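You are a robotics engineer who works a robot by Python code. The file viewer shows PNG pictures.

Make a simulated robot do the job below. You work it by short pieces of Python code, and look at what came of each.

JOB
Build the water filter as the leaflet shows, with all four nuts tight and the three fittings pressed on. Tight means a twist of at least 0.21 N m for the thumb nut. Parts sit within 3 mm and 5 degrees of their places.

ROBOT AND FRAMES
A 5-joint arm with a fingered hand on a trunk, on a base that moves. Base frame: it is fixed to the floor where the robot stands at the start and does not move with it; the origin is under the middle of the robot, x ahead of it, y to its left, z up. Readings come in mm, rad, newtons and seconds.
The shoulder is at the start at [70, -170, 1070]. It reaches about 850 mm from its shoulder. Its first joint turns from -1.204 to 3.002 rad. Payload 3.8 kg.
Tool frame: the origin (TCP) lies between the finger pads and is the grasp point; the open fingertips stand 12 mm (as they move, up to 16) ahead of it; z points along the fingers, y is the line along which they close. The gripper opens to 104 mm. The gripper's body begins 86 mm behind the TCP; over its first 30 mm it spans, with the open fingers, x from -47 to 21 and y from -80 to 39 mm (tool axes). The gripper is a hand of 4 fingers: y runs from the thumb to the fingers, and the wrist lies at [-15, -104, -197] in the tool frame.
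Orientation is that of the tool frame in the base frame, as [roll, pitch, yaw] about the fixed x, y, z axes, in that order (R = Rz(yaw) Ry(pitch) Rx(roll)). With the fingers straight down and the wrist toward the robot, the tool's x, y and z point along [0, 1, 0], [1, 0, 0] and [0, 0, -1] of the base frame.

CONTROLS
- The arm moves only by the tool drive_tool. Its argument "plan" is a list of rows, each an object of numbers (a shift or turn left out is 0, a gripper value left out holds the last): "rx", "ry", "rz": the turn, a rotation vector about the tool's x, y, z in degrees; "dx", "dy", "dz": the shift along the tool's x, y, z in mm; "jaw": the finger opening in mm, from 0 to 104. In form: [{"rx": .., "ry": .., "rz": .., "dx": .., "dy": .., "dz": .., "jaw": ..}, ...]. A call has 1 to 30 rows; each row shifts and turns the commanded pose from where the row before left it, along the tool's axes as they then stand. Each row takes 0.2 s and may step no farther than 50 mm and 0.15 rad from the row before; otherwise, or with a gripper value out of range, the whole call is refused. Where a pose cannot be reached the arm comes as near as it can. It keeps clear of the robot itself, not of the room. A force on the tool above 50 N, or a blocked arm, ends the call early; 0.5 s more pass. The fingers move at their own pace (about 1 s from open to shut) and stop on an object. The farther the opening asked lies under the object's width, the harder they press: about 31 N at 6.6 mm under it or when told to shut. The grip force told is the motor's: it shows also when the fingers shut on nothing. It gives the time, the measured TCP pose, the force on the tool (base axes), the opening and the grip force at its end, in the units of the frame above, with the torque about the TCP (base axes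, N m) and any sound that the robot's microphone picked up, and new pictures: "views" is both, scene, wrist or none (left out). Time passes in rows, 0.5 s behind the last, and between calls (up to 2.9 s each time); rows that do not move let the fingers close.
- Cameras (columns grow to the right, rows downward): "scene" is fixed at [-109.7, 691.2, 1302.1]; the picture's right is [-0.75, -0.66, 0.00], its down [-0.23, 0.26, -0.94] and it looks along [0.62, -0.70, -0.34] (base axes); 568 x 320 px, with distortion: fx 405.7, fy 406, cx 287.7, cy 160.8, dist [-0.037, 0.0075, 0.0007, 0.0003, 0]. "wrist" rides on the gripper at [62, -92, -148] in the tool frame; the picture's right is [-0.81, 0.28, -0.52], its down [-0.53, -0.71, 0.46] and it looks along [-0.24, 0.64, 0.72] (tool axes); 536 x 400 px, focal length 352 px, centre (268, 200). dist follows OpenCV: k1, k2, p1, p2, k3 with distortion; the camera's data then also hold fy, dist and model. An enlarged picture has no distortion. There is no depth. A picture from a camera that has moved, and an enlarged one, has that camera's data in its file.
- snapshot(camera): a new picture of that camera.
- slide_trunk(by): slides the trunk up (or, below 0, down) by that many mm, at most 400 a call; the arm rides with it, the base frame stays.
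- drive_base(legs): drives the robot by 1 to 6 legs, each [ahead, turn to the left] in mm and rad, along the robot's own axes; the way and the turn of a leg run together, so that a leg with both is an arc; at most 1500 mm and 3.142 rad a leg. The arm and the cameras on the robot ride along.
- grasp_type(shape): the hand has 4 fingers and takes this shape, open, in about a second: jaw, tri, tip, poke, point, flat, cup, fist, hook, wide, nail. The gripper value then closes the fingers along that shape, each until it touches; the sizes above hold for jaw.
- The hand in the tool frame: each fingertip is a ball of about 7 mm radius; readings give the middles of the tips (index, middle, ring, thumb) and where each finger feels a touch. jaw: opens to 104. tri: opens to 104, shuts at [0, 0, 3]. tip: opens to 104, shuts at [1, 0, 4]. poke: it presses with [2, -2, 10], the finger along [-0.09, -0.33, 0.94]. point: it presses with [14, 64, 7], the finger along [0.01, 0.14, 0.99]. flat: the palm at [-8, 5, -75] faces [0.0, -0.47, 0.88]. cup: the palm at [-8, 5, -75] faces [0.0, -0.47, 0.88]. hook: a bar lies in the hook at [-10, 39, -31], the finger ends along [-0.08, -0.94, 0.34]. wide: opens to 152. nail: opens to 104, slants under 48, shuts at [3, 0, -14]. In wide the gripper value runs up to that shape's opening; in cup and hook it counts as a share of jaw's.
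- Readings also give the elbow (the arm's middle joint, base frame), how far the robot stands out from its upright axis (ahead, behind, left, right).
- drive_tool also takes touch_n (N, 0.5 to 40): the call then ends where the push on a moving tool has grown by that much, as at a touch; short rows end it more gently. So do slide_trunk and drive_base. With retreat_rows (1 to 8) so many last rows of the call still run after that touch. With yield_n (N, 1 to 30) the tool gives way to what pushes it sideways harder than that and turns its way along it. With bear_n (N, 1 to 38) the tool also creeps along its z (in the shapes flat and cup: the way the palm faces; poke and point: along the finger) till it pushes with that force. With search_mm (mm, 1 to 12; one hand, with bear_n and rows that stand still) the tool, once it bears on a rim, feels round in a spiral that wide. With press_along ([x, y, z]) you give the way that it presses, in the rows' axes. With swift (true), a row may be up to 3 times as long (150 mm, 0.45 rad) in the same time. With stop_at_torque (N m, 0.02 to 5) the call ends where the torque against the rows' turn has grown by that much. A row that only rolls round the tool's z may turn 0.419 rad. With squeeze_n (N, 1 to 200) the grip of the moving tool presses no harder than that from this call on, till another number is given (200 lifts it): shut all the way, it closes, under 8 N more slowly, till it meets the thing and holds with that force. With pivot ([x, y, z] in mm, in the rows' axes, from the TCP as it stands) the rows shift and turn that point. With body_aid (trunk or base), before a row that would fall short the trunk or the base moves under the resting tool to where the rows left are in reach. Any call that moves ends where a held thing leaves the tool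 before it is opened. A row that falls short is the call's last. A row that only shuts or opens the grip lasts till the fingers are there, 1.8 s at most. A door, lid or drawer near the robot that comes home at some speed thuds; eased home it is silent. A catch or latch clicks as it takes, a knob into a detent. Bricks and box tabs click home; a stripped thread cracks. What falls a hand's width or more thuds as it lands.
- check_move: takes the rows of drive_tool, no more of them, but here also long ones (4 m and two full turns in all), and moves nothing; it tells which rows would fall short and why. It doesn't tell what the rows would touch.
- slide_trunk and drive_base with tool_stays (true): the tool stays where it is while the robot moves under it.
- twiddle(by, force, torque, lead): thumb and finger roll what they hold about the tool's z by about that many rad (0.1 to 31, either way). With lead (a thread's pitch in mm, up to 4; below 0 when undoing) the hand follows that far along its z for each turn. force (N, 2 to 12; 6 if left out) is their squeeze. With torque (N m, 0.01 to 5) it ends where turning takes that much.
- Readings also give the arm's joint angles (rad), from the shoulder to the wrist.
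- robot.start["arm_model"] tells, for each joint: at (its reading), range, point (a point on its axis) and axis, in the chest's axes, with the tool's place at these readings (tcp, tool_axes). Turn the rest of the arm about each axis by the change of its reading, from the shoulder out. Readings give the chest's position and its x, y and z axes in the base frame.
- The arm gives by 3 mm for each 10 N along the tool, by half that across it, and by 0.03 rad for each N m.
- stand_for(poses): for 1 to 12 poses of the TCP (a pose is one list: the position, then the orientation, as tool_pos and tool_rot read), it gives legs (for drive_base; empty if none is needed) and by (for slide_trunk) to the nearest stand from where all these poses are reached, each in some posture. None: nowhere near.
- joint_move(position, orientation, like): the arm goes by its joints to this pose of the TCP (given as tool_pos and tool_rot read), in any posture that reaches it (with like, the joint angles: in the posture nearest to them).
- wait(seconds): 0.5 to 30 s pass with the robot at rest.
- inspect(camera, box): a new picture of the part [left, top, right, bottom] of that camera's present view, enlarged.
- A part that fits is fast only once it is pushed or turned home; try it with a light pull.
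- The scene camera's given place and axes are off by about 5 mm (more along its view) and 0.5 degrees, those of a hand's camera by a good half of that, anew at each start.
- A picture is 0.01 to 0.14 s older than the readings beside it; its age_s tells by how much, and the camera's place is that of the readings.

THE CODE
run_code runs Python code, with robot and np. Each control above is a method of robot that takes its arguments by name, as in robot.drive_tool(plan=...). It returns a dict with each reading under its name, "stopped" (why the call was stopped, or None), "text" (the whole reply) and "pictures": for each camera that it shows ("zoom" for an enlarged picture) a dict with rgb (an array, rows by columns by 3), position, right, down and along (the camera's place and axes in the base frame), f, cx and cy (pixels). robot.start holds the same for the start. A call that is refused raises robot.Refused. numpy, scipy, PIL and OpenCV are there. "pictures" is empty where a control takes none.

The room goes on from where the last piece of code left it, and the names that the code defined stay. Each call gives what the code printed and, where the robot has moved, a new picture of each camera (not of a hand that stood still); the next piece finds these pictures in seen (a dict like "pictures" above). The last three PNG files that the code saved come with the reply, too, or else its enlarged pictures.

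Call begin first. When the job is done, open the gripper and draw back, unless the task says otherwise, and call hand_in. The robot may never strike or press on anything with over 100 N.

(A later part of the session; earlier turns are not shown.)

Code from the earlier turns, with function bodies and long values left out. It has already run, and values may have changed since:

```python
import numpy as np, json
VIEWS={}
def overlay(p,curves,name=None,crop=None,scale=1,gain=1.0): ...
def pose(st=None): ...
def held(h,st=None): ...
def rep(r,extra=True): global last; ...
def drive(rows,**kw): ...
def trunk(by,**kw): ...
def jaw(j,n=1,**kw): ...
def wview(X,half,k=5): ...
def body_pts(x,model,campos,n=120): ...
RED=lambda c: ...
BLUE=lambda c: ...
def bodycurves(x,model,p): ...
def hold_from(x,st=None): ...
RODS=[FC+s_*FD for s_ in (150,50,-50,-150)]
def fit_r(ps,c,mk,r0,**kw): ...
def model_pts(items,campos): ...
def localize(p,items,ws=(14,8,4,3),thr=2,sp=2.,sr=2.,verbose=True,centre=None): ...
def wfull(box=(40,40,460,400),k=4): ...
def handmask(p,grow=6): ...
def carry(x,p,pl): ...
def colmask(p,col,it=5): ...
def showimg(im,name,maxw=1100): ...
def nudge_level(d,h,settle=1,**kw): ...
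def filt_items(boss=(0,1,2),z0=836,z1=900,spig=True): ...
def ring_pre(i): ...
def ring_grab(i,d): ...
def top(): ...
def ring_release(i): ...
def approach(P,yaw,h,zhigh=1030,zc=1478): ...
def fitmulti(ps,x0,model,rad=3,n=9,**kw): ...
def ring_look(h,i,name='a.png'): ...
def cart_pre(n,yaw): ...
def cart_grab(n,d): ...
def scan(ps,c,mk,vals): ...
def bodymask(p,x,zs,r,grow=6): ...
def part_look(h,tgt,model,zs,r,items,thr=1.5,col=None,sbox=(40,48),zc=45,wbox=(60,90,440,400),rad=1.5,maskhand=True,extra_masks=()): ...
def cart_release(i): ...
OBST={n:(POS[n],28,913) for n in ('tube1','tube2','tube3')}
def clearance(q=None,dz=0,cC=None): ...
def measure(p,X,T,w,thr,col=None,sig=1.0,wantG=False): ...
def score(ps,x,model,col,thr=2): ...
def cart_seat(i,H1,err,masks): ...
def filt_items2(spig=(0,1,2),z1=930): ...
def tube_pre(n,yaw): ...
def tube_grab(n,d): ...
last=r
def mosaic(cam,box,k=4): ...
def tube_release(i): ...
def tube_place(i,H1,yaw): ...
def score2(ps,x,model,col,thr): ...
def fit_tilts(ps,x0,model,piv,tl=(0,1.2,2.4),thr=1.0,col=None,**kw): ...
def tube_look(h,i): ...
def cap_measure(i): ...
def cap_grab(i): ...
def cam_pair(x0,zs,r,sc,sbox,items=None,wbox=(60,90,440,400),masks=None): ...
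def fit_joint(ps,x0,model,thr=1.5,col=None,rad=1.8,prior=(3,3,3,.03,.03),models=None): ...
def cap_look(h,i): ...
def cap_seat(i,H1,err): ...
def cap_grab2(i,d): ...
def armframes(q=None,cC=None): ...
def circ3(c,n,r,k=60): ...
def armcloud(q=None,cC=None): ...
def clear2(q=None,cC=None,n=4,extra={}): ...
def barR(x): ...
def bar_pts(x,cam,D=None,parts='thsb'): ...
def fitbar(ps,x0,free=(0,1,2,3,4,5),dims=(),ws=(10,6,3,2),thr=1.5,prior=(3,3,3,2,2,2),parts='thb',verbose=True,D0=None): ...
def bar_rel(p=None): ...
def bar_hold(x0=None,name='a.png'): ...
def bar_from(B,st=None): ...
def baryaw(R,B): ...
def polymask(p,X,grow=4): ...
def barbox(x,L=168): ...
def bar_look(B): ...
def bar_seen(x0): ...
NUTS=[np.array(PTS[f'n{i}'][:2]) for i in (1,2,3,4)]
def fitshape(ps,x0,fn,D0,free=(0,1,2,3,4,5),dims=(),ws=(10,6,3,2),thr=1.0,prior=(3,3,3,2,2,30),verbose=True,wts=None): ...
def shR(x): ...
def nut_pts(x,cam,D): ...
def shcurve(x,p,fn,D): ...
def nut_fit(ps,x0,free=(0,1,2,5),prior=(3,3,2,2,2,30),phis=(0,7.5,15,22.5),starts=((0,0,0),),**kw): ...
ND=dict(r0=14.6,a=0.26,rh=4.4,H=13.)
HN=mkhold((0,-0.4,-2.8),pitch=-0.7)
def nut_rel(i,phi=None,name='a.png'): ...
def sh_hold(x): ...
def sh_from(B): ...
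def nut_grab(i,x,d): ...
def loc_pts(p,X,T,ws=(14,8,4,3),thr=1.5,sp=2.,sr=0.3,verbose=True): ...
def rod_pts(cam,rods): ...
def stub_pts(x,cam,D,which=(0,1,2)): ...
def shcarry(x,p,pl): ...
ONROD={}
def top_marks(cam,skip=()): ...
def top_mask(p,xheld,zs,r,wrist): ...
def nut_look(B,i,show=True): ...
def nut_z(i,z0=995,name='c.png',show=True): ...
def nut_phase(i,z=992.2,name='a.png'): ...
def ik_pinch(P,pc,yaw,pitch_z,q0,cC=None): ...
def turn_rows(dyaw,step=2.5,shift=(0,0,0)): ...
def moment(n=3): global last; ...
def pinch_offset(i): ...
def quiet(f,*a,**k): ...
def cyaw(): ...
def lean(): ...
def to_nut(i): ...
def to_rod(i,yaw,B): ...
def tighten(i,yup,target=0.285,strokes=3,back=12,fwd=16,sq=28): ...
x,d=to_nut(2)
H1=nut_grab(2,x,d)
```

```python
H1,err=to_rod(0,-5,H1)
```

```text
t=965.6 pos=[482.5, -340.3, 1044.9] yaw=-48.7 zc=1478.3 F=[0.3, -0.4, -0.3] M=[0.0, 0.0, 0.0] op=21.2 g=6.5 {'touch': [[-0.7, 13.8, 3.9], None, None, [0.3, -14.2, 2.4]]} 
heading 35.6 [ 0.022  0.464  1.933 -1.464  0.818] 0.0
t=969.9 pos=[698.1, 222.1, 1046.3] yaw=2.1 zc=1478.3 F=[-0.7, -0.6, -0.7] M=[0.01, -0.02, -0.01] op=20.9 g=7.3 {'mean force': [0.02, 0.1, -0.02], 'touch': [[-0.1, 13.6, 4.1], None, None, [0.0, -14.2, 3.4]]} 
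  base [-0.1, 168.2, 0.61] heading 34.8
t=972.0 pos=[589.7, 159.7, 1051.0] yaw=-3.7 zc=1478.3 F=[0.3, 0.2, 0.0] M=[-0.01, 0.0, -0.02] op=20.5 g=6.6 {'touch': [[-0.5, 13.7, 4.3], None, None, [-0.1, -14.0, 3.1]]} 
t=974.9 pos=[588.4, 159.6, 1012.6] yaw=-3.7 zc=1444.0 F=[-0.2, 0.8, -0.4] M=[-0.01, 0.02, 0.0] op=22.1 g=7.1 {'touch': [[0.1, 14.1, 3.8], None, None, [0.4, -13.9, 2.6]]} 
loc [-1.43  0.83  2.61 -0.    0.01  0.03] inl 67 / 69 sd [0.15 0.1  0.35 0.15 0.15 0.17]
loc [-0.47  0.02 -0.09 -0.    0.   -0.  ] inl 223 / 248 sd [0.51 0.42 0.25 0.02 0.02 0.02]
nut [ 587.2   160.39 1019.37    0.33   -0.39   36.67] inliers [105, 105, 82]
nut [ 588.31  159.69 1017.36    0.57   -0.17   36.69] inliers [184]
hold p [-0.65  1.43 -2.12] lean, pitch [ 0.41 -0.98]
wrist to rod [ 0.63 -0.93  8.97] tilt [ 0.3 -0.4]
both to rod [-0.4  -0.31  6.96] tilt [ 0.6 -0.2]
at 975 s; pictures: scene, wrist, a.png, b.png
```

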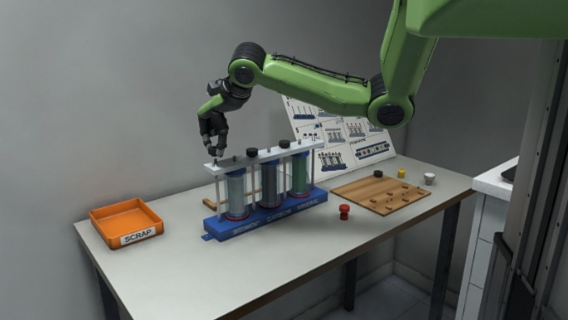

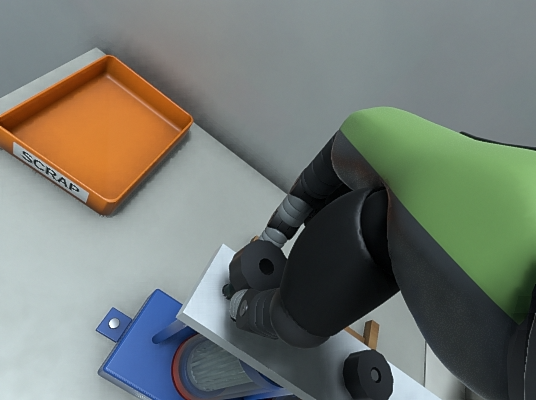

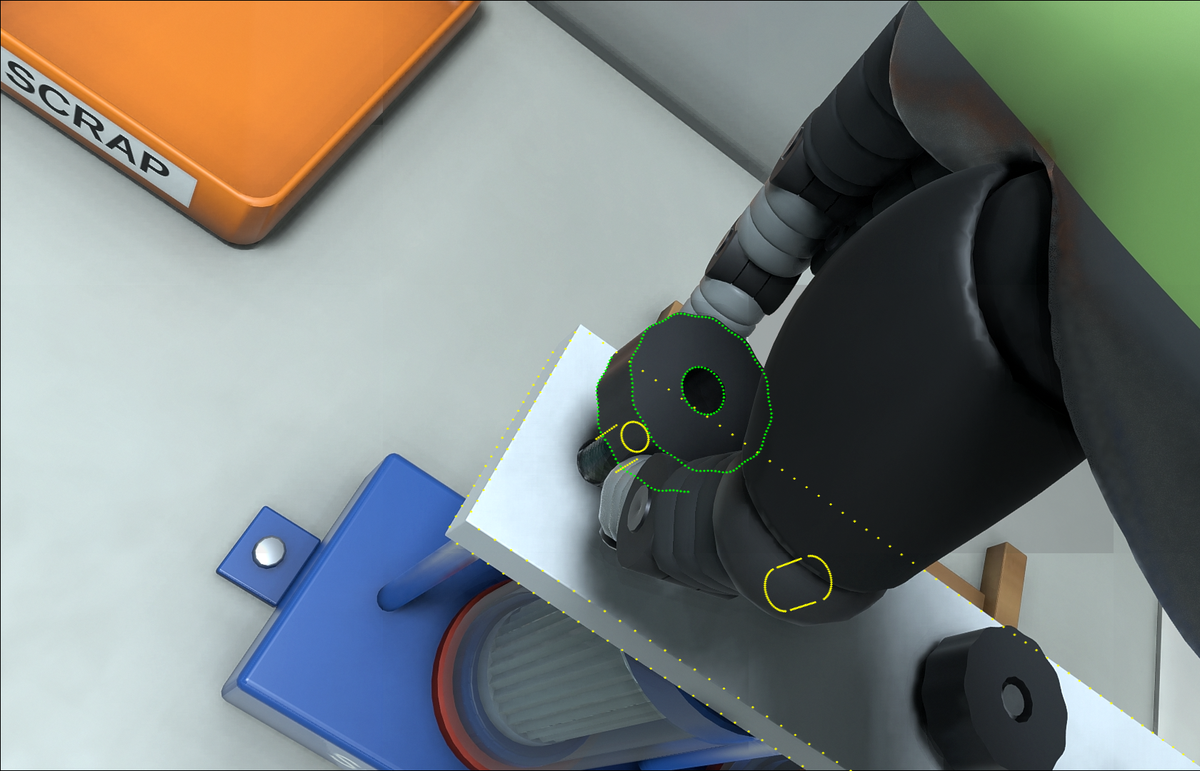

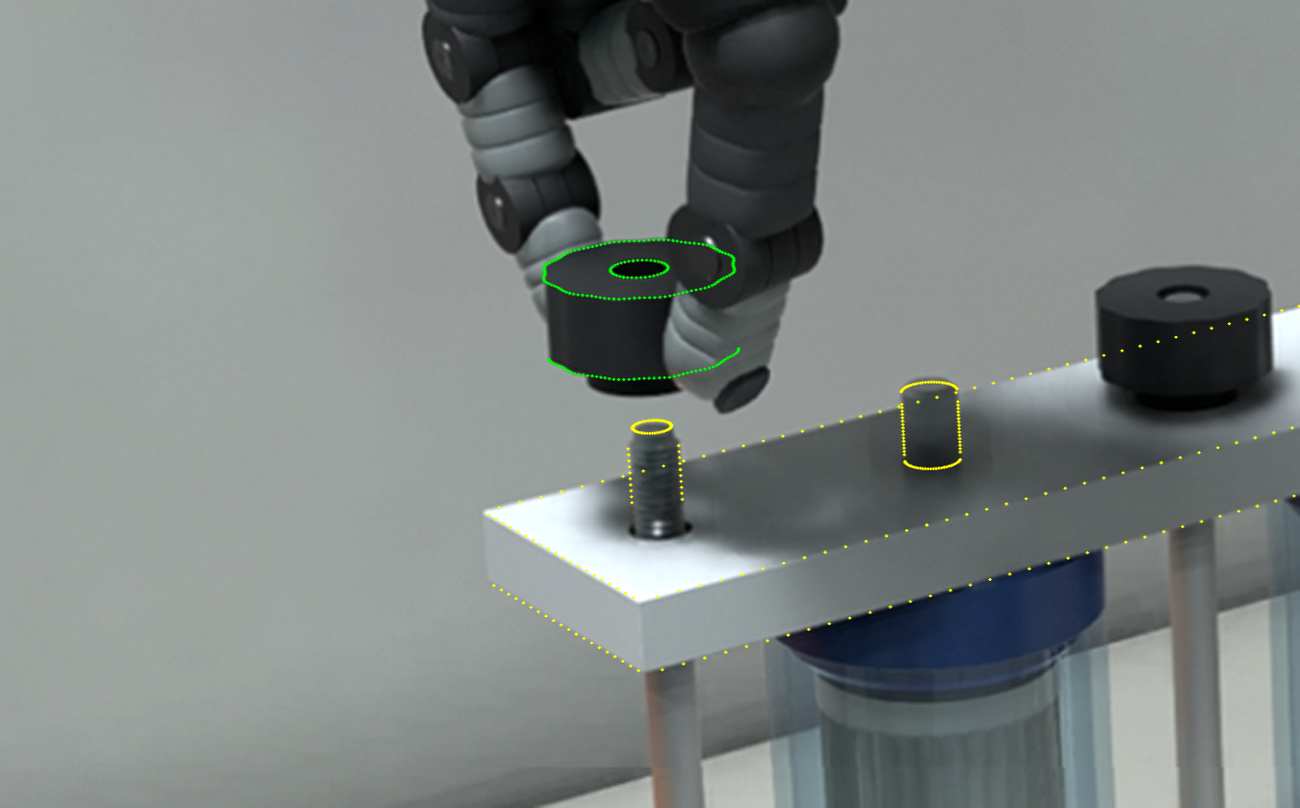

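```python
H1['p']=np.array([0,0.3,-4.0])
r=trunk(-err[2]-17.5,touch_n=2)
x=nut_z(0,995.2)
print(held(H1))
```

```text
t=977.2 pos=[589.2, 160.8, 992.0] yaw=-3.6 zc=1421.4 F=[0.8, -0.5, 1.3] M=[0.01, 0.0, -0.01] op=23.5 g=7.1 {'touch': [[0.1, 13.3, 4.5], None, None, [0.0, -13.8, 3.8]]} STOP: the force on the tool changed by as much as was asked; the commanded pose is now the measured one
nut [587.95 159.07 995.55   0.     0.     6.52] inliers [83, 83, 82, 81, 81, 80]
[589.416 160.774 996.005]
at 977 s; pictures: scene, wrist, c.png
```

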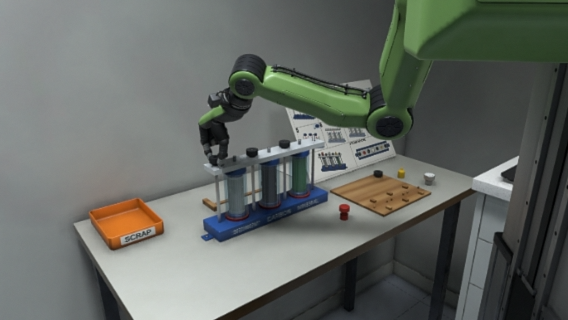

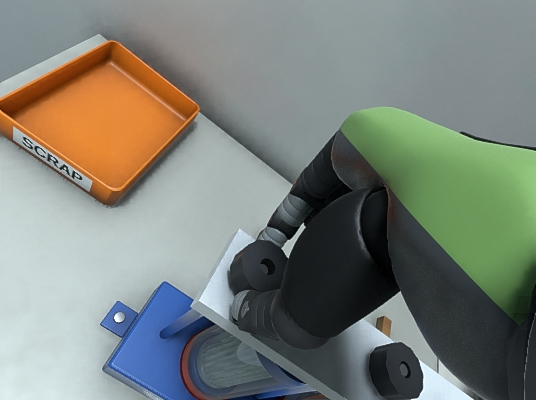

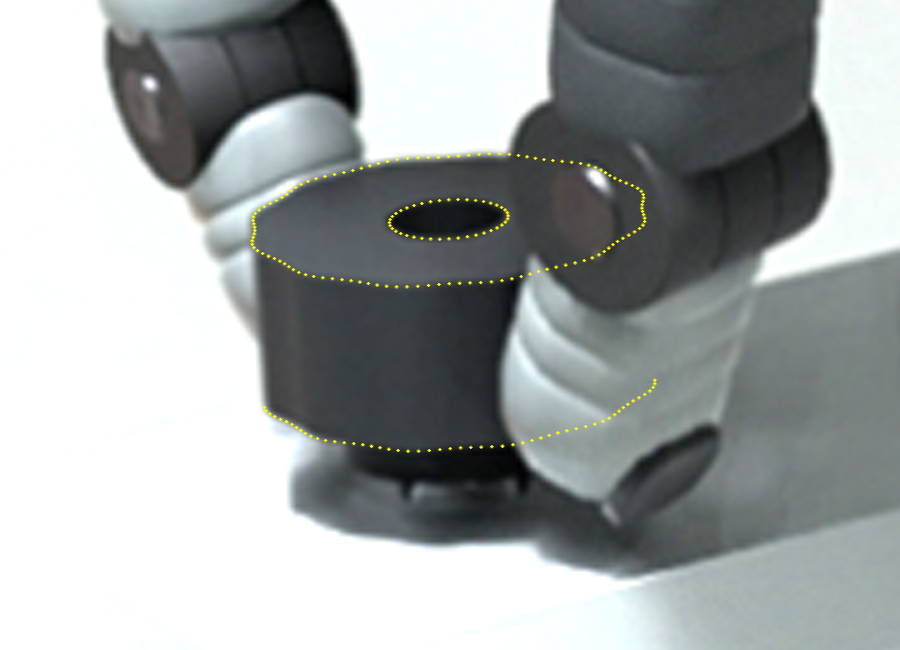

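```python
r=rep(robot.twiddle(by=18,force=7,lead=0.6,torque=0.1))
x=nut_z(0,993); x=nut_phase(0)
if 'torque asked' in str(r['stopped']):
    r=rep(robot.twiddle(by=0.6,force=12)); x=nut_phase(0)
```

```text
t=1024.9 pos=[588.7, 159.2, 988.2] yaw=-3.7 zc=1421.6 F=[0.9, -0.3, 0.2] M=[-0.02, 0.01, 0.0] op=25.9 g=8.8 {'mean force': [1.26, -0.6, 0.13], 'touch': [[0.0, 14.4, 4.0], None, None, [1.5, -15.1, 3.6]], 'fingers rolled': 14.765, 'strokes': 21} STOP: the wrist has no room to roll
nut [587.93 159.27 991.93   0.     0.    -1.06] inliers [94, 93, 92, 89, 88, 84]
nut [588.41 159.43 991.39   0.     0.    24.98] inliers [103, 103, 102, 56]
phase 25.0 nut in hand [ 0.2 -0.2 -3.2]
at 1025 s; pictures: scene, wrist, c.png, a.png
```

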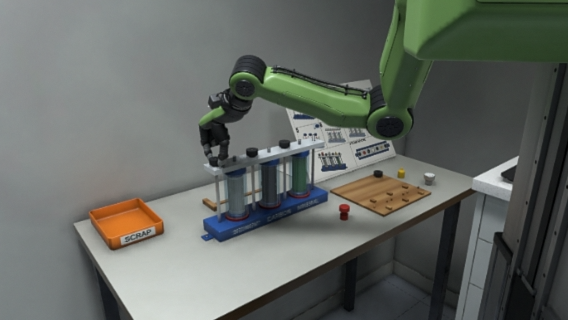

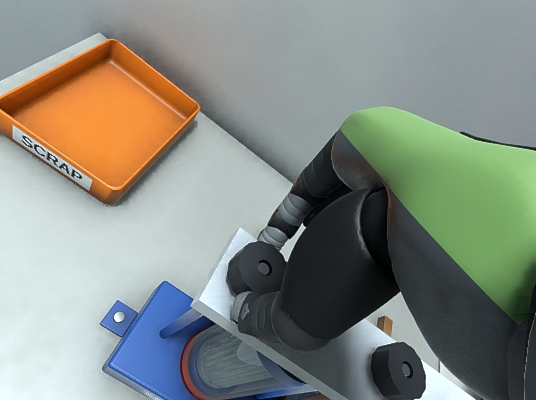

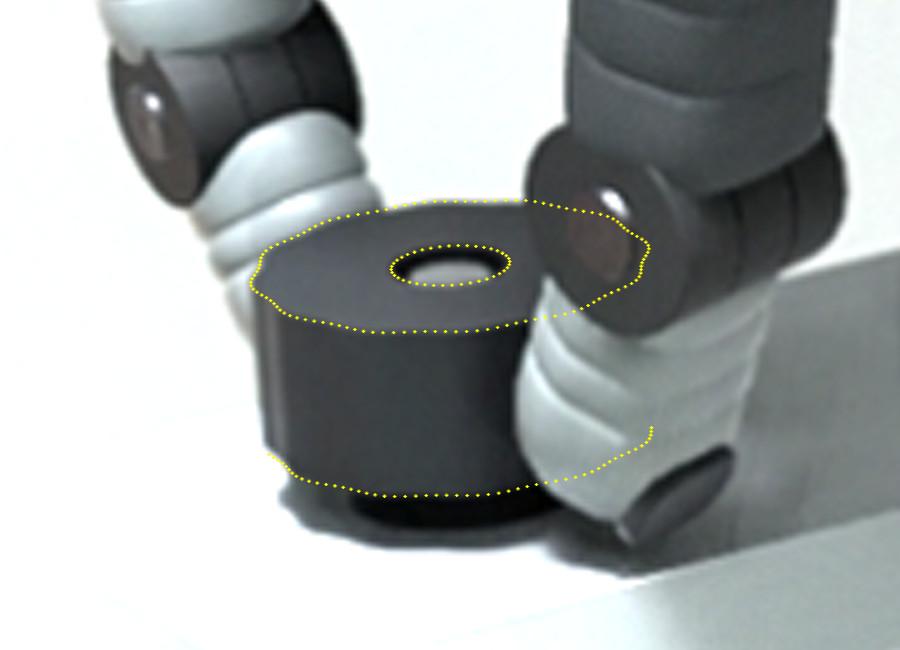

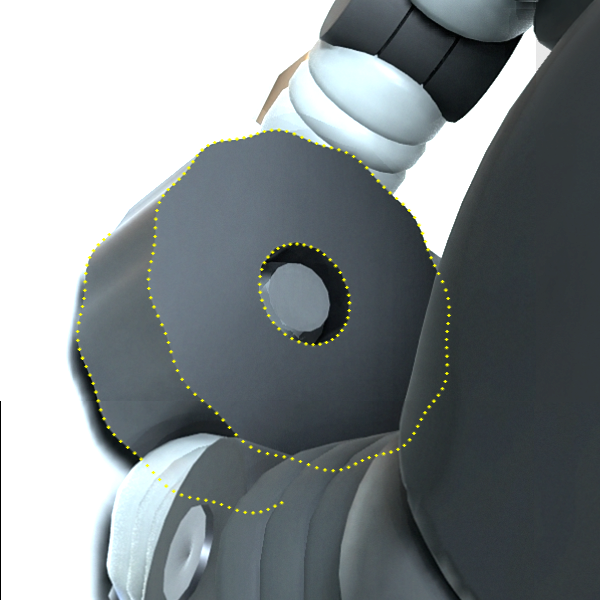

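```python
print(lean(),cyaw())
tighten(0,-3.7,strokes=5,back=12,fwd=13)
```

```text
0.17188733853924712 -3.658972348897276
stroke 0: phase 25.2 offset [-0.1  0.1 -0.1] lean -7.5
  yaw 4.3 phase 25.1 M [ 0.005 -0.01   0.08 ] F [-0.1  0.6 -0.1]  
  yaw 0.7 phase 24.8 M [ 0.01  -0.065  0.165] F [ 2.3 -0.4  0.1]  
  yaw -3.1 phase 19.3 M [-0.015 -0.025  0.225] F [ 3.2 -0.6  0.2]  
  yaw -5.9 phase 16.4 M [0.005 0.    0.242] F [ 2.7 -1.9  0.1]  
  yaw -8.4 phase 14.1 M [-0.022 -0.018  0.275] F [ 2.9 -1.8 -0. ]  
  yaw -10.8 phase 11.8 M [-0.038 -0.032  0.26 ] F [ 1.9 -2.5  0.2]  
  yaw -13.5 phase 9.7 M [-0.045 -0.035  0.258] F [-0.5 -2.5 -0. ]  
  yaw -15.8 phase 5.4 M [-0.055 -0.053  0.288] F [-2.9 -2.  -0. ]  
  yaw -18.1 phase 3.5 M [-0.058 -0.078  0.248] F [-0.3 -0.9 -0.1]  
stroke 1: phase 4.0 offset [-0.6  0.2  0.4] lean -7.6
  yaw 4.3 phase 4.1 M [-0.02   0.015  0.04 ] F [-0.4 -3.1  0.2]  
  yaw 0.5 phase 3.8 M [-0.015 -0.01   0.12 ] F [-1.  -3.2  0.1]  
  yaw -3.4 phase 3.4 M [-0.01  -0.015  0.18 ] F [-1.3 -4.5 -0.1]  
  yaw -7.4 phase 3.4 M [0.005 0.    0.2  ] F [-1.2 -3.4 -0. ]  
  yaw -11.4 phase 3.3 M [-0.038 -0.003  0.192] F [-2.   0.2  0.1]  
  yaw -15.5 phase 3.3 M [-0.01  -0.01   0.208] F [-1.   3.7  0.2]  
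  yaw -19.1 phase 3.3 M [-0.025 -0.012  0.252] F [0.5 3.  0.1]  
stroke 2: phase 3.8 offset [-0.1  0.4 -0.6] lean -7.3
  yaw 4.5 phase 3.6 M [ 0.    -0.045  0.055] F [ 0.  -3.3  1.4]  
  yaw 0.3 phase 3.3 M [ 0.01  -0.025  0.12 ] F [ 0.5 -1.8  1.4]  
  yaw -3.6 phase 3.3 M [-0.02  -0.045  0.145] F [ 1.1 -3.   2. ]  
  yaw -7.4 phase 3.0 M [-0.045 -0.04   0.25 ] F [ 0.  -4.3  2. ]  
  yaw -9.8 phase 29.4 M [-0.012  0.012  0.298] F [-0.4 -5.8  2.1]  
  yaw -12.4 phase 27.3 M [-0.02  -0.01   0.302] F [-1.3 -6.1  1.2]  
released: phase 27.9
at 1098 s; pictures: scene, wrist, a.png, b.png
```

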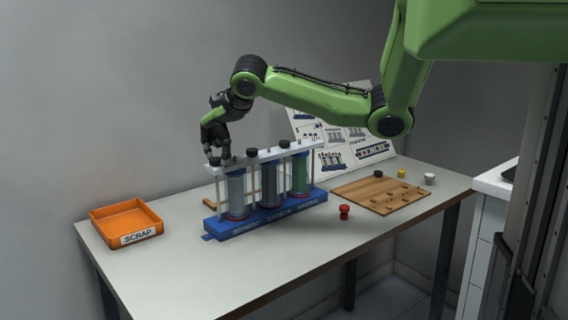

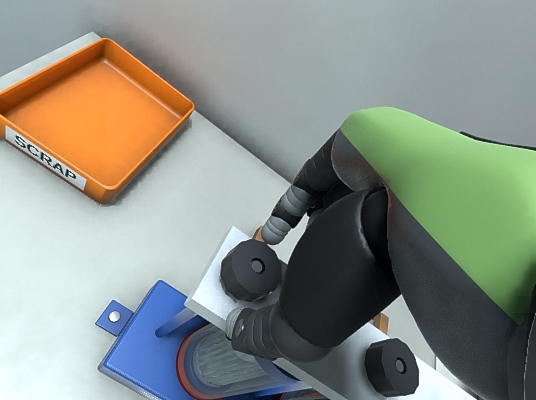

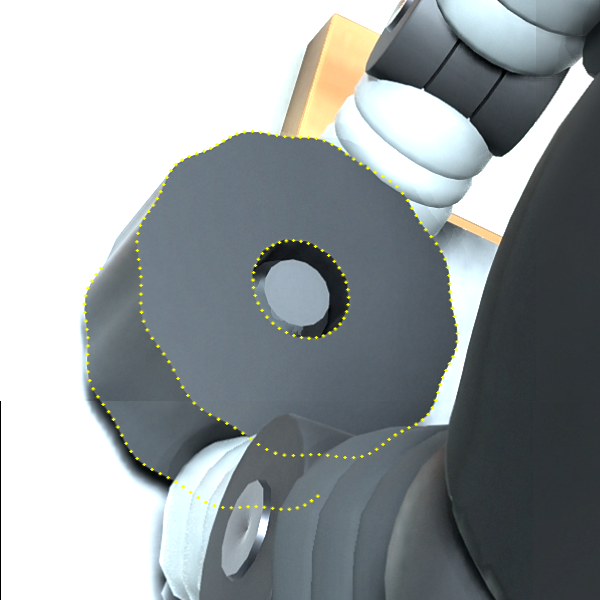

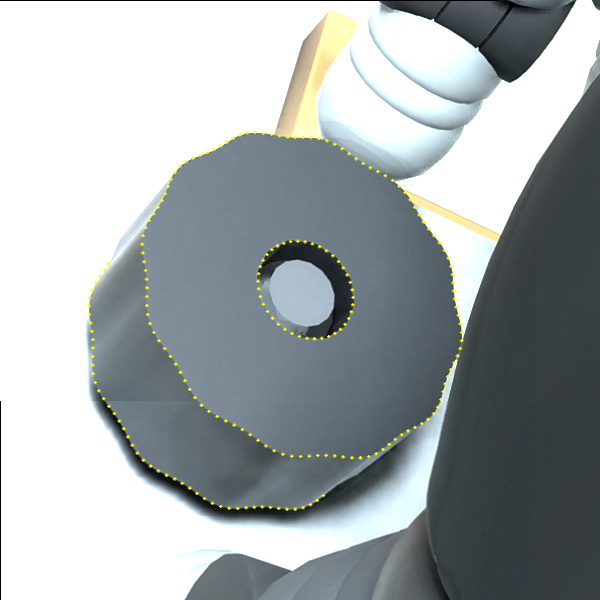

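```python
ONROD[0]=992.1; OBST['nut0']=(np.array(RODS[0]),15,993)
jaw(48,n=1); trunk(40,touch_n=4)
def nut_rel(i,phi=None,name='a.png'):
    p=wview([*NUTS[i],820],60,6); p['mask']=handmask(p)
    x=nut_fit([p],np.r_[NUTS[i],825.3,0,0,0],free=(0,1,2,5),prior=(3,3,.3,2,2,30),ws=(14,8,4,2),phis=(0,10,20),starts=((0,0,0),(1.5,0,0),(-1.5,0,0),(0,1.5,0),(0,-1.5,0)))
    d=x[:3]-held(HN); print('to nut',d.round(2)); showimg(overlay(p,[shcurve(x,p,nut_pts,ND)],gain=2.0),name,700); return x,d
x,d=to_nut(3)
VIEWS['yelA']=wfull((300,230,480,400),5); showimg(VIEWS['yelA']['rgb'],'c.png',800)
```

```text
t=1098.1 pos=[588.6, 156.7, 989.3] yaw=-4.3 zc=1420.3 F=[0.0, -0.1, 0.2] M=[-0.01, -0.01, 0.01] op=46.1 g=0.0 {'mean force': [-0.02, 0.04, -0.21]} 
t=1101.4 pos=[588.7, 155.2, 1029.9] yaw=-4.3 zc=1460.9 F=[-0.5, -0.7, -0.6] M=[-0.01, 0.0, 0.03] op=46.3 g=0.1  
t=1102.3 pos=[588.2, 156.4, 1046.6] yaw=-4.3 zc=1477.8 F=[-0.7, -0.3, -0.2] M=[0.02, 0.0, 0.0] op=46.3 g=0.1  
heading -17.9 [ 0.492  0.369  1.247 -1.185  0.547] 0.0
t=1106.9 pos=[343.0, -309.2, 1047.1] yaw=-57.6 zc=1478.1 F=[-0.4, -0.1, 0.3] M=[0.03, 0.01, -0.01] op=46.3 g=0.0 {'mean force': [0.03, 0.06, -0.22]} 
  base [3.0, 170.6, -0.326] heading -18.5
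t=1109.1 pos=[475.3, -389.6, 1041.7] yaw=-53.2 zc=1478.1 F=[0.1, -0.6, 1.0] M=[0.0, 0.01, 0.01] op=46.3 g=0.1  
[(93.7, 'bar0', 'cam'), (144.3, 'bar0', 'wrist'), (150.8, 'bar0', 'forearm'), (158.2, 'bar0', 'flange')]
t=1111.8 pos=[475.3, -388.6, 858.6] yaw=-53.2 zc=1292.6 F=[0.4, -0.3, -0.6] M=[0.01, 0.04, 0.0] op=46.3 g=0.1  
nut [ 474.57 -388.22  825.31    0.      0.     -8.99] inliers [152, 152, 152, 152, 152, 151]
to nut [ -0.47   0.04 -36.09]
at 1112 s; pictures: scene, wrist, a.png, c.png
```

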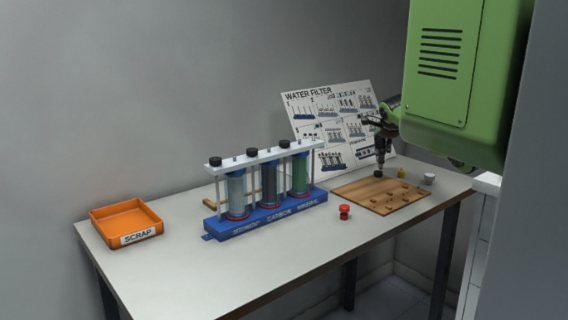

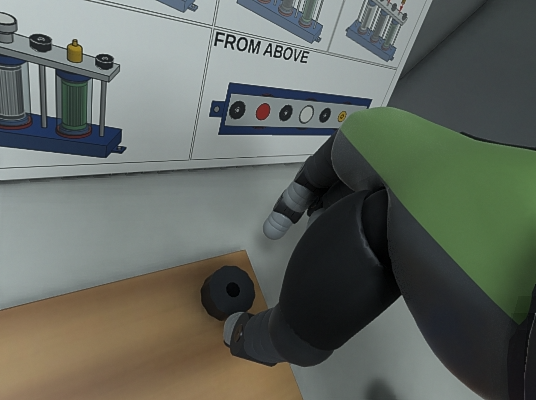

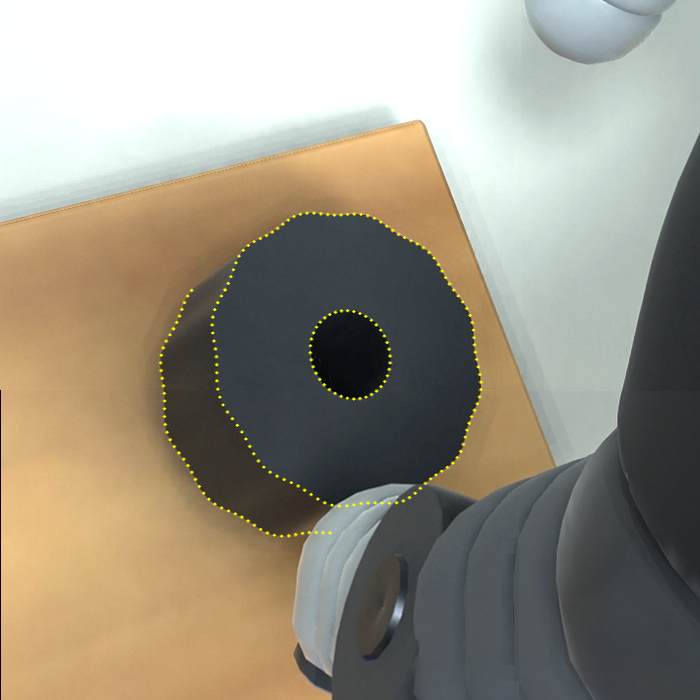

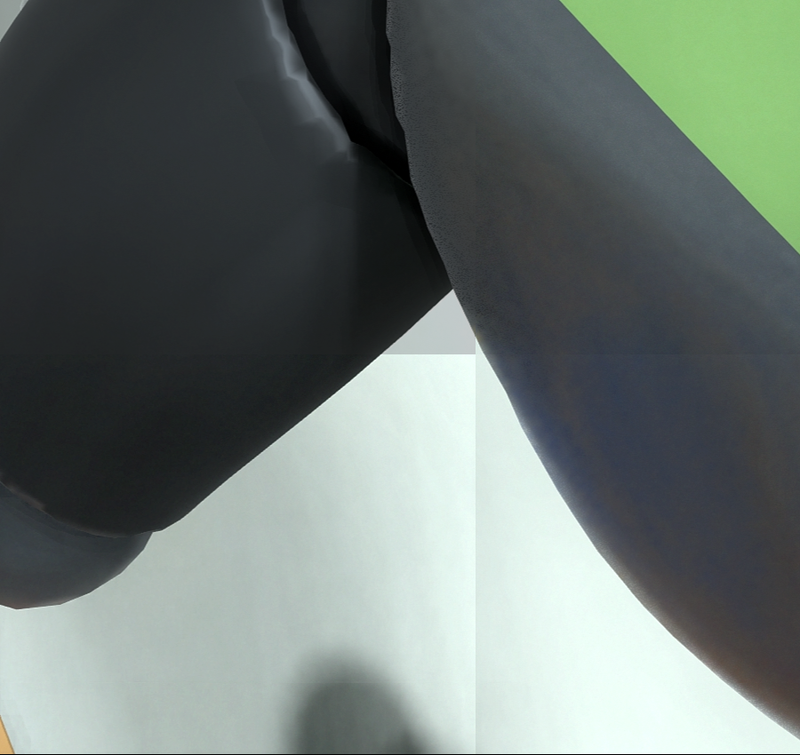

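```python
H1=nut_grab(3,x,d)
H1,err=to_rod(3,-20,H1)
```

```text
t=1114.5 pos=[474.5, -389.9, 822.3] yaw=-53.2 zc=1260.8 F=[0.2, 0.5, 0.7] M=[0.01, -0.02, -0.03] op=46.3 g=0.2  
nut [ 473.69 -388.98  825.96    0.      0.     21.06] inliers [94, 91, 90, 63, 62, 44]
to nut [-0.54  0.58  0.87]
hold p [-0.09 -1.18 -3.68] lean, pitch [-0.17 -0.55]
t=1115.9 pos=[474.0, -390.0, 822.5] yaw=-53.2 zc=1260.8 F=[0.7, -0.7, 1.0] M=[-0.02, 0.03, -0.04] op=21.1 g=3.7 {'mean force': [0.14, 0.03, 0.26], 'touch': [[0.8, 12.5, 4.0], None, None, [0.1, -14.5, 3.7]]} 
t=1116.6 pos=[474.0, -390.0, 822.2] yaw=-53.2 zc=1260.8 F=[0.6, -0.7, -0.3] M=[0.0, 0.0, -0.01] op=23.0 g=6.9 {'mean force': [0.53, 0.02, 0.08], 'touch': [[0.1, 13.5, 4.3], None, None, [-0.3, -15.5, 3.2]]} 
t=1117.7 pos=[475.1, -390.4, 850.2] yaw=-53.3 zc=1286.1 F=[-0.3, 0.2, -0.9] M=[-0.03, 0.01, 0.01] op=22.5 g=7.2 {'touch': [[0.1, 12.6, 3.9], None, None, [0.0, -14.8, 3.6]]} 
nut [ 474.95 -389.38  853.85    0.15    0.02   21.23] inliers [105, 103, 103]
hold p [ 0.49 -0.88 -3.66] lean, pitch [ 0.02 -0.68]
t=1120.5 pos=[475.2, -387.9, 1043.8] yaw=-53.2 zc=1479.7 F=[0.0, 0.2, -1.1] M=[0.0, 0.0, -0.01] op=22.5 g=7.2 {'touch': [[0.2, 13.0, 4.2], None, None, [-0.9, -15.1, 2.6]]} 
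t=1121.5 pos=[474.8, -389.1, 1050.9] yaw=-53.3 zc=1479.7 F=[0.2, 0.1, -0.3] M=[0.03, -0.02, -0.01] op=22.5 g=6.6 {'touch': [[-0.3, 12.9, 3.8], None, None, [0.3, -15.1, 3.6]]} 
heading -8.8 [ 0.306  0.127  1.659 -1.319  0.198] 0.0
t=1124.4 pos=[560.2, -301.7, 1051.1] yaw=-43.7 zc=1479.8 F=[0.5, 0.0, 0.3] M=[0.0, -0.05, -0.01] op=22.5 g=7.1 {'mean force': [-0.15, -0.06, -0.19], 'touch': [[0.1, 13.1, 3.8], None, None, [-0.4, -15.0, 3.4]]} 
  base [3.1, 169.3, -0.157] heading -8.8
t=1126.5 pos=[541.2, -137.9, 1050.5] yaw=-19.4 zc=1479.8 F=[0.3, 0.7, 0.4] M=[0.02, -0.03, -0.01] op=23.0 g=7.1 {'touch': [[-0.4, 13.2, 4.0], None, None, [-0.2, -14.7, 2.9]]} 
t=1129.3 pos=[543.3, -138.4, 1015.2] yaw=-19.6 zc=1444.3 F=[1.3, -0.5, -0.2] M=[0.0, -0.01, 0.01] op=21.7 g=7.0 {'touch': [[0.6, 13.3, 3.9], None, None, [0.2, -15.8, 3.0]]} 
loc [-0.5   0.22  0.31 -0.   -0.02  2.48] inl 149 / 168 sd [0.07 0.07 0.19 0.15 0.16 0.69]
loc [ 0.2  -0.02 -0.05 -0.    0.    0.  ] inl 301 / 357 sd [0.33 0.4  0.17 0.03 0.02 0.03]
nut [ 542.48 -137.15 1019.15   -0.58    0.21   54.74] inliers [106, 105, 104]
nut [ 542.48 -137.17 1019.11   -0.51    0.45   54.73] inliers [187]
hold p [ 0.59 -0.76 -3.61] lean, pitch [-0.24 -0.81]
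wrist to rod [-1.15  0.58  8.75] tilt [-0.6  0.2]
both to rod [-1.07  0.57  8.72] tilt [-0.5  0.5]
t=1129.9 pos=[540.9, -136.5, 1015.1] yaw=-19.6 zc=1444.3 F=[-0.2, 0.3, -0.4] M=[-0.02, 0.0, 0.0] op=21.4 g=6.8 {'touch': [[-1.0, 14.0, 4.4], None, None, [0.3, -14.7, 2.8]]} 
loc [ 0.79 -0.96 -0.31 -0.   -0.02  2.46] inl 147 / 168 sd [0.06 0.07 0.17 0.15 0.16 0.67]
loc [ 0.2  -0.03 -0.05 -0.    0.    0.  ] inl 291 / 334 sd [0.33 0.39 0.17 0.03 0.02 0.03]
nut [ 541.43 -136.29 1018.36   -0.58    0.07   54.29] inliers [106, 105, 104]
nut [ 541.63 -136.52 1017.91   -0.48    0.09   54.3 ] inliers [190]
hold p [ 0.62 -0.49 -3.12] lean, pitch [-0.08 -0.47]
wrist to rod [-0.15 -0.29  7.96] tilt [-0.6  0.1]
both to rod [-0.34 -0.09  7.51] tilt [-0.5  0.1]
at 1130 s; pictures: scene, wrist, a.png, b.png
```

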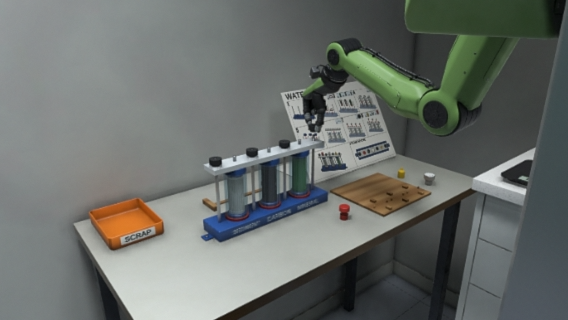

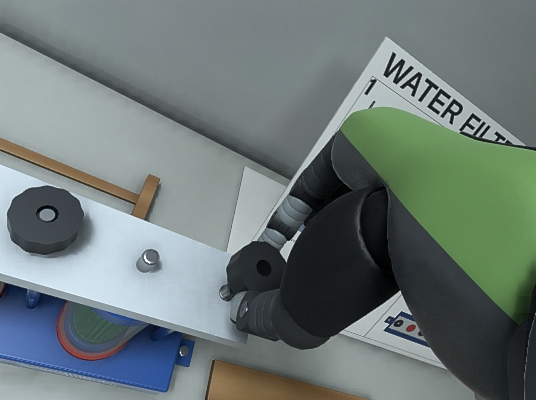

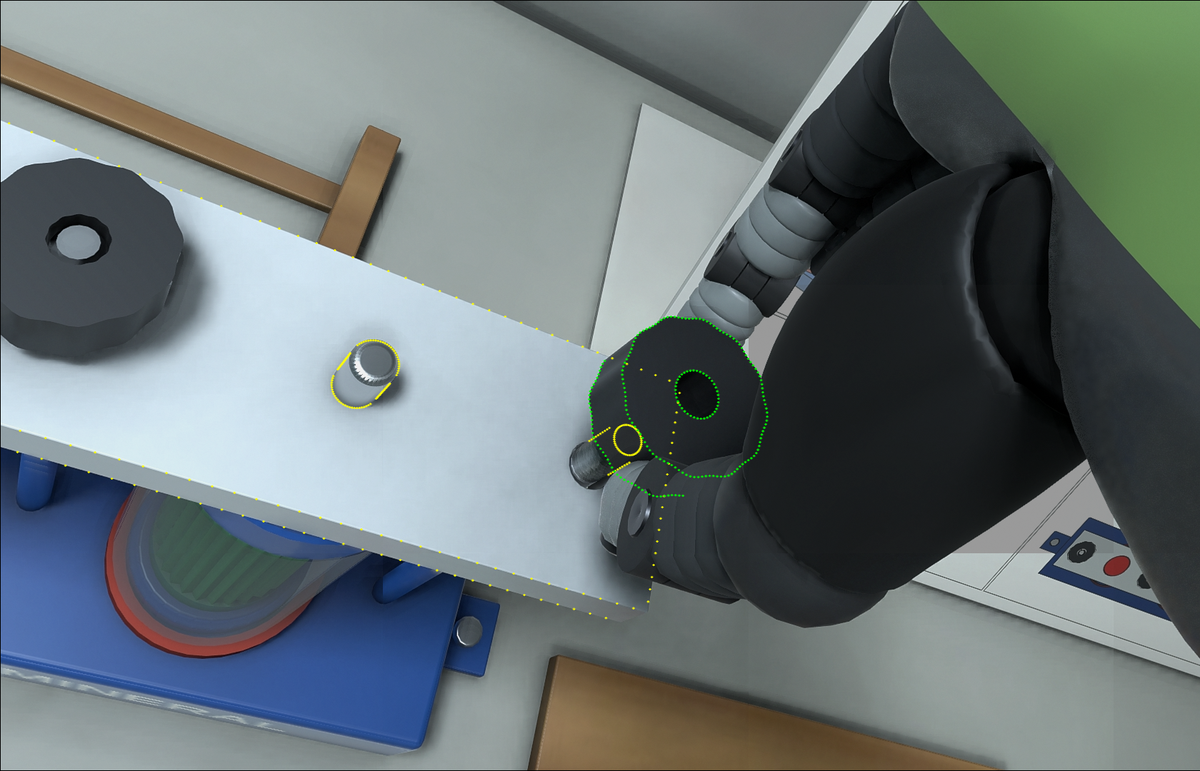

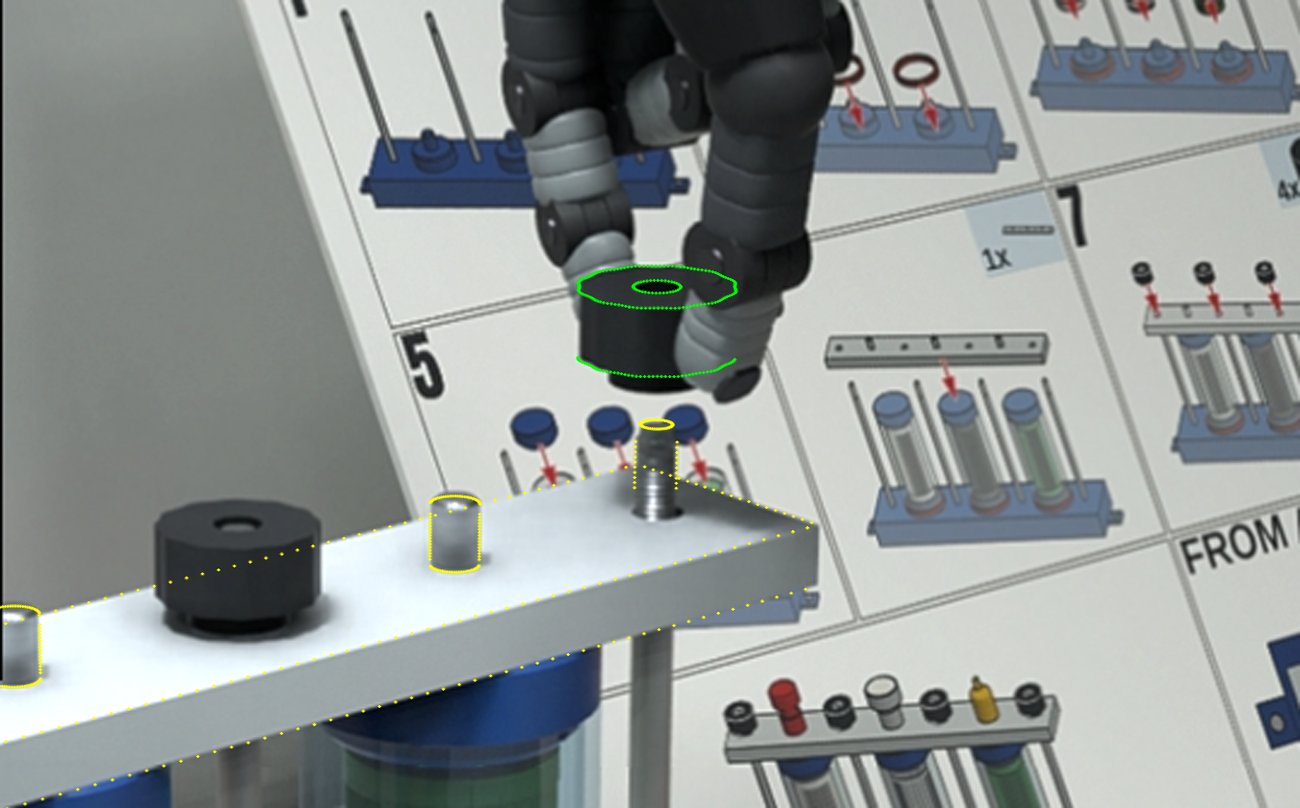

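```python
r=trunk(-err[2]-17.5,touch_n=2)
x=nut_z(3,995.2)
assert 994<x[2]<996.5
r=rep(robot.twiddle(by=18,force=7,lead=0.6,torque=0.08))
x=nut_z(3,993); x=nut_phase(3)
```

```text
t=1132.2 pos=[541.4, -138.7, 990.7] yaw=-19.5 zc=1420.4 F=[0.8, -0.2, -0.6] M=[0.0, 0.0, -0.03] op=23.0 g=7.6 {'touch': [[0.5, 13.6, 3.2], None, None, [0.3, -14.0, 2.7]]} STOP: the force on the tool changed by as much as was asked; the commanded pose is now the measured one
nut [ 540.84 -136.8   995.72    0.      0.     -6.49] inliers [106, 105, 104, 104, 103, 103]
t=1170.1 pos=[540.1, -137.7, 991.1] yaw=-19.5 zc=1420.5 F=[-0.2, 0.7, 0.1] M=[0.01, -0.01, 0.01] op=32.4 g=0.0 {'fingers rolled': 13.753, 'strokes': 19} STOP: the twist at the wrist rose to the torque asked for
nut [ 541.1  -136.83  992.13    0.      0.     -0.78] inliers [114, 114, 113, 112, 112, 111]
nut [ 540.45 -137.14  992.28    0.      0.     28.1 ] inliers [111, 110, 110, 64]
phase 28.1 nut in hand [ 0.6  0.2 -1.2]
at 1170 s; pictures: scene, wrist, c.png, a.png
```

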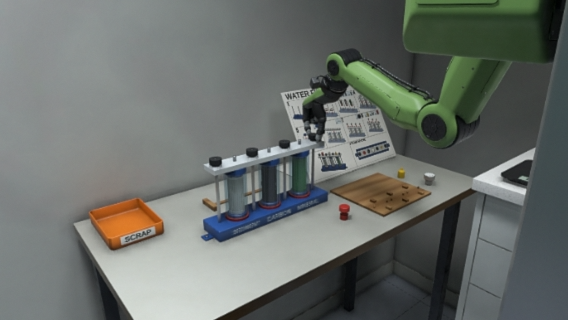

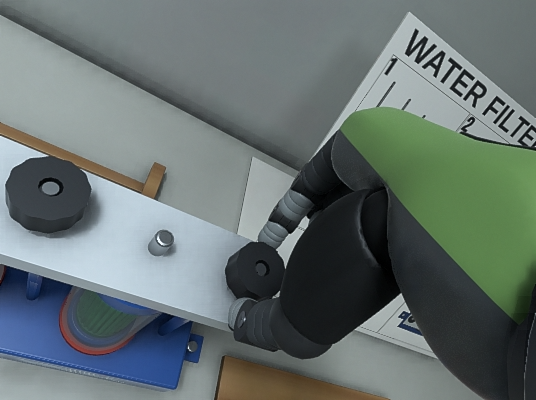

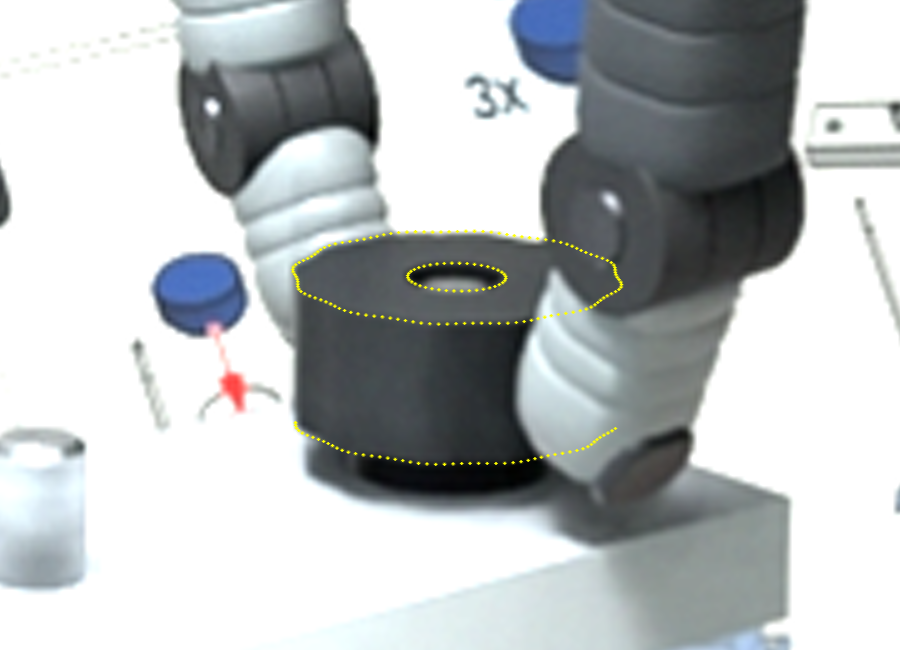

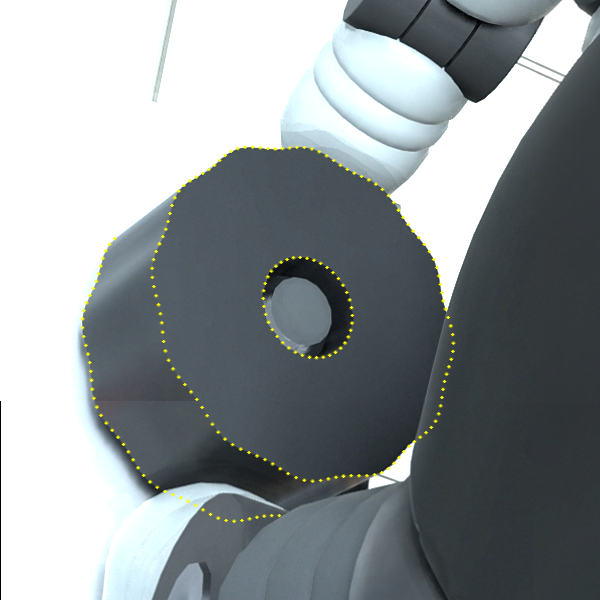

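```python
print(lean(),cyaw())
tighten(3,-19.5,strokes=6,back=12,fwd=13)
```

```text
-0.343774677078494 -19.522205783547975
stroke 0: phase 28.0 offset [-0.3  0.2 -0.2] lean -8.1
  yaw -11.5 phase 28.3 M [ 0.01  -0.035 -0.05 ] F [-1.4  1.5  0. ]  
  yaw -15.6 phase 28.4 M [-0.015  0.01  -0.01 ] F [-2.7  1.6 -1.4]  
  yaw -19.3 phase 24.9 M [-0.03  -0.005  0.145] F [-0.4 -0.2 -0. ]  
  yaw -23.3 phase 21.4 M [-0.025  0.01   0.16 ] F [-2.1 -2.1 -0. ]  
  yaw -27.3 phase 15.6 M [-0.05 -0.02  0.15] F [-1.9 -2.6 -0. ]  
  yaw -31.2 phase 12.2 M [-0.045 -0.04   0.14 ] F [-1.1 -1.2 -0.1]  
  yaw -35.4 phase 10.7 M [-0.04  -0.01   0.185] F [-2.8  0.3  0. ]  
stroke 1: phase 11.4 offset [ 0.6  0.4 -0.2] lean -8.3
  yaw -11.4 phase 10.9 M [-0.02   0.     0.105] F [-1.  -0.8 -0.1]  
  yaw -15.0 phase 9.7 M [-0.005 -0.005  0.165] F [ 0.4 -1.7  0. ]  
  yaw -19.2 phase 0.5 M [-0.04  -0.005  0.19 ] F [-1.  -2.9 -0.6]  
  yaw -23.2 phase 0.4 M [-0.005  0.01   0.208] F [-2.8 -0.9  0. ]  
  yaw -27.2 phase 25.5 M [-0.022 -0.002  0.24 ] F [-2.2 -0.6 -0. ]  
  yaw -29.5 phase 23.3 M [-0.06  -0.01   0.238] F [-0.4 -2.   0.1]  
  yaw -31.9 phase 21.2 M [-0.05   0.015  0.25 ] F [-1.9 -0.1 -0.2]  
  yaw -34.5 phase 18.9 M [-0.038  0.002  0.252] F [-2.5 -0.3  0. ]  
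stroke 2: phase 19.4 offset [-0.4  0.6  0.5] lean -8.3
  yaw -11.4 phase 19.7 M [-0.02  -0.035  0.01 ] F [-0.9 -3.4  0.1]  
  yaw -15.3 phase 19.2 M [-0.035 -0.005  0.11 ] F [-1.2 -2.5 -0.2]  
  yaw -19.0 phase 19.0 M [-0.02 -0.04  0.21] F [-1.8 -4.3 -0.1]  
  yaw -22.9 phase 14.9 M [-0.035 -0.022  0.258] F [-4.1 -5.9  0.4]  
  yaw -25.3 phase 12.2 M [-0.062 -0.008  0.255] F [-3.  -5.8 -0.1]  
  yaw -27.9 phase 10.2 M [-0.042 -0.02   0.245] F [-4.3 -4.9  0. ]  
  yaw -30.3 phase 7.7 M [-0.053 -0.023  0.295] F [-2.5 -4.7 -0. ]  
  yaw -33.0 phase 5.7 M [-0.06  -0.005  0.278] F [-3.3 -3.1 -0.1]  
Traceback (most recent call last):
  File "code174", line 3, in <module>
    tighten(3,-19.5,strokes=6,back=12,fwd=13)
    ~~~~~~~^^^^^^^^^^^^^^^^^^^^^^^^^^^^^^^^^^
  File "code164", line 7, in tighten
    x,d=quiet(pinch_offset,i); assert np.linalg.norm(d)<4,d
                                      ^^^^^^^^^^^^^^^^^^^
AssertionError: [1.308 4.405 0.125]
at 1246 s; pictures: scene, wrist, a.png
```

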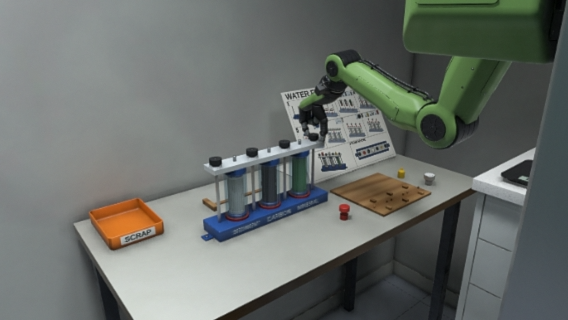

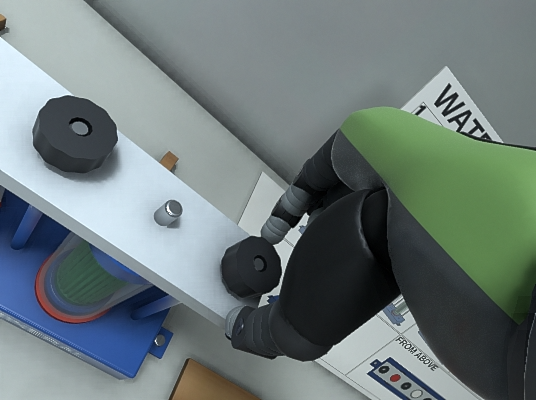

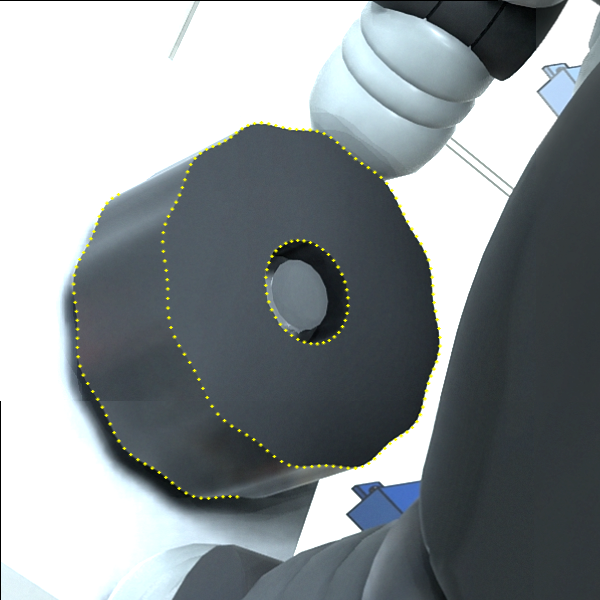

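```python
x,d=pinch_offset(3)
drive(turn_rows(0,shift=d*.9)+[{}])
tighten(3,-19.5,target=0.275,strokes=1,back=12,fwd=13)
```

```text
nut [ 542.27 -136.53  991.47    0.      0.     36.36] inliers [131, 129, 128, 128]
phase 6.4 nut in hand [ 3.5  0.3 -3.6]
pinch to nut middle [1.3  4.41 0.14]
t=1246.3 pos=[540.9, -136.1, 987.7] yaw=-7.8 zc=1420.3 F=[-0.7, 0.4, 0.5] M=[-0.03, -0.02, -0.04] op=39.9 g=0.0  
stroke 0: phase 6.2 offset [ 0.5  0.1 -0.1] lean -8.0
  yaw -11.3 phase 6.4 M [ 0.015 -0.03   0.04 ] F [-2.   1.2  0.3]  
  yaw -15.3 phase 5.9 M [ 0.01  -0.055  0.14 ] F [1.  0.  0.5]  
  yaw -19.1 phase 5.0 M [-0.02 -0.05  0.29] F [1.2 0.4 1. ]  
  yaw -21.6 phase 29.1 M [-0.053 -0.045  0.312] F [ 0.7 -0.9  1.2]  
released: phase 29.6
at 1262 s; pictures: scene, wrist, a.png, b.png
```

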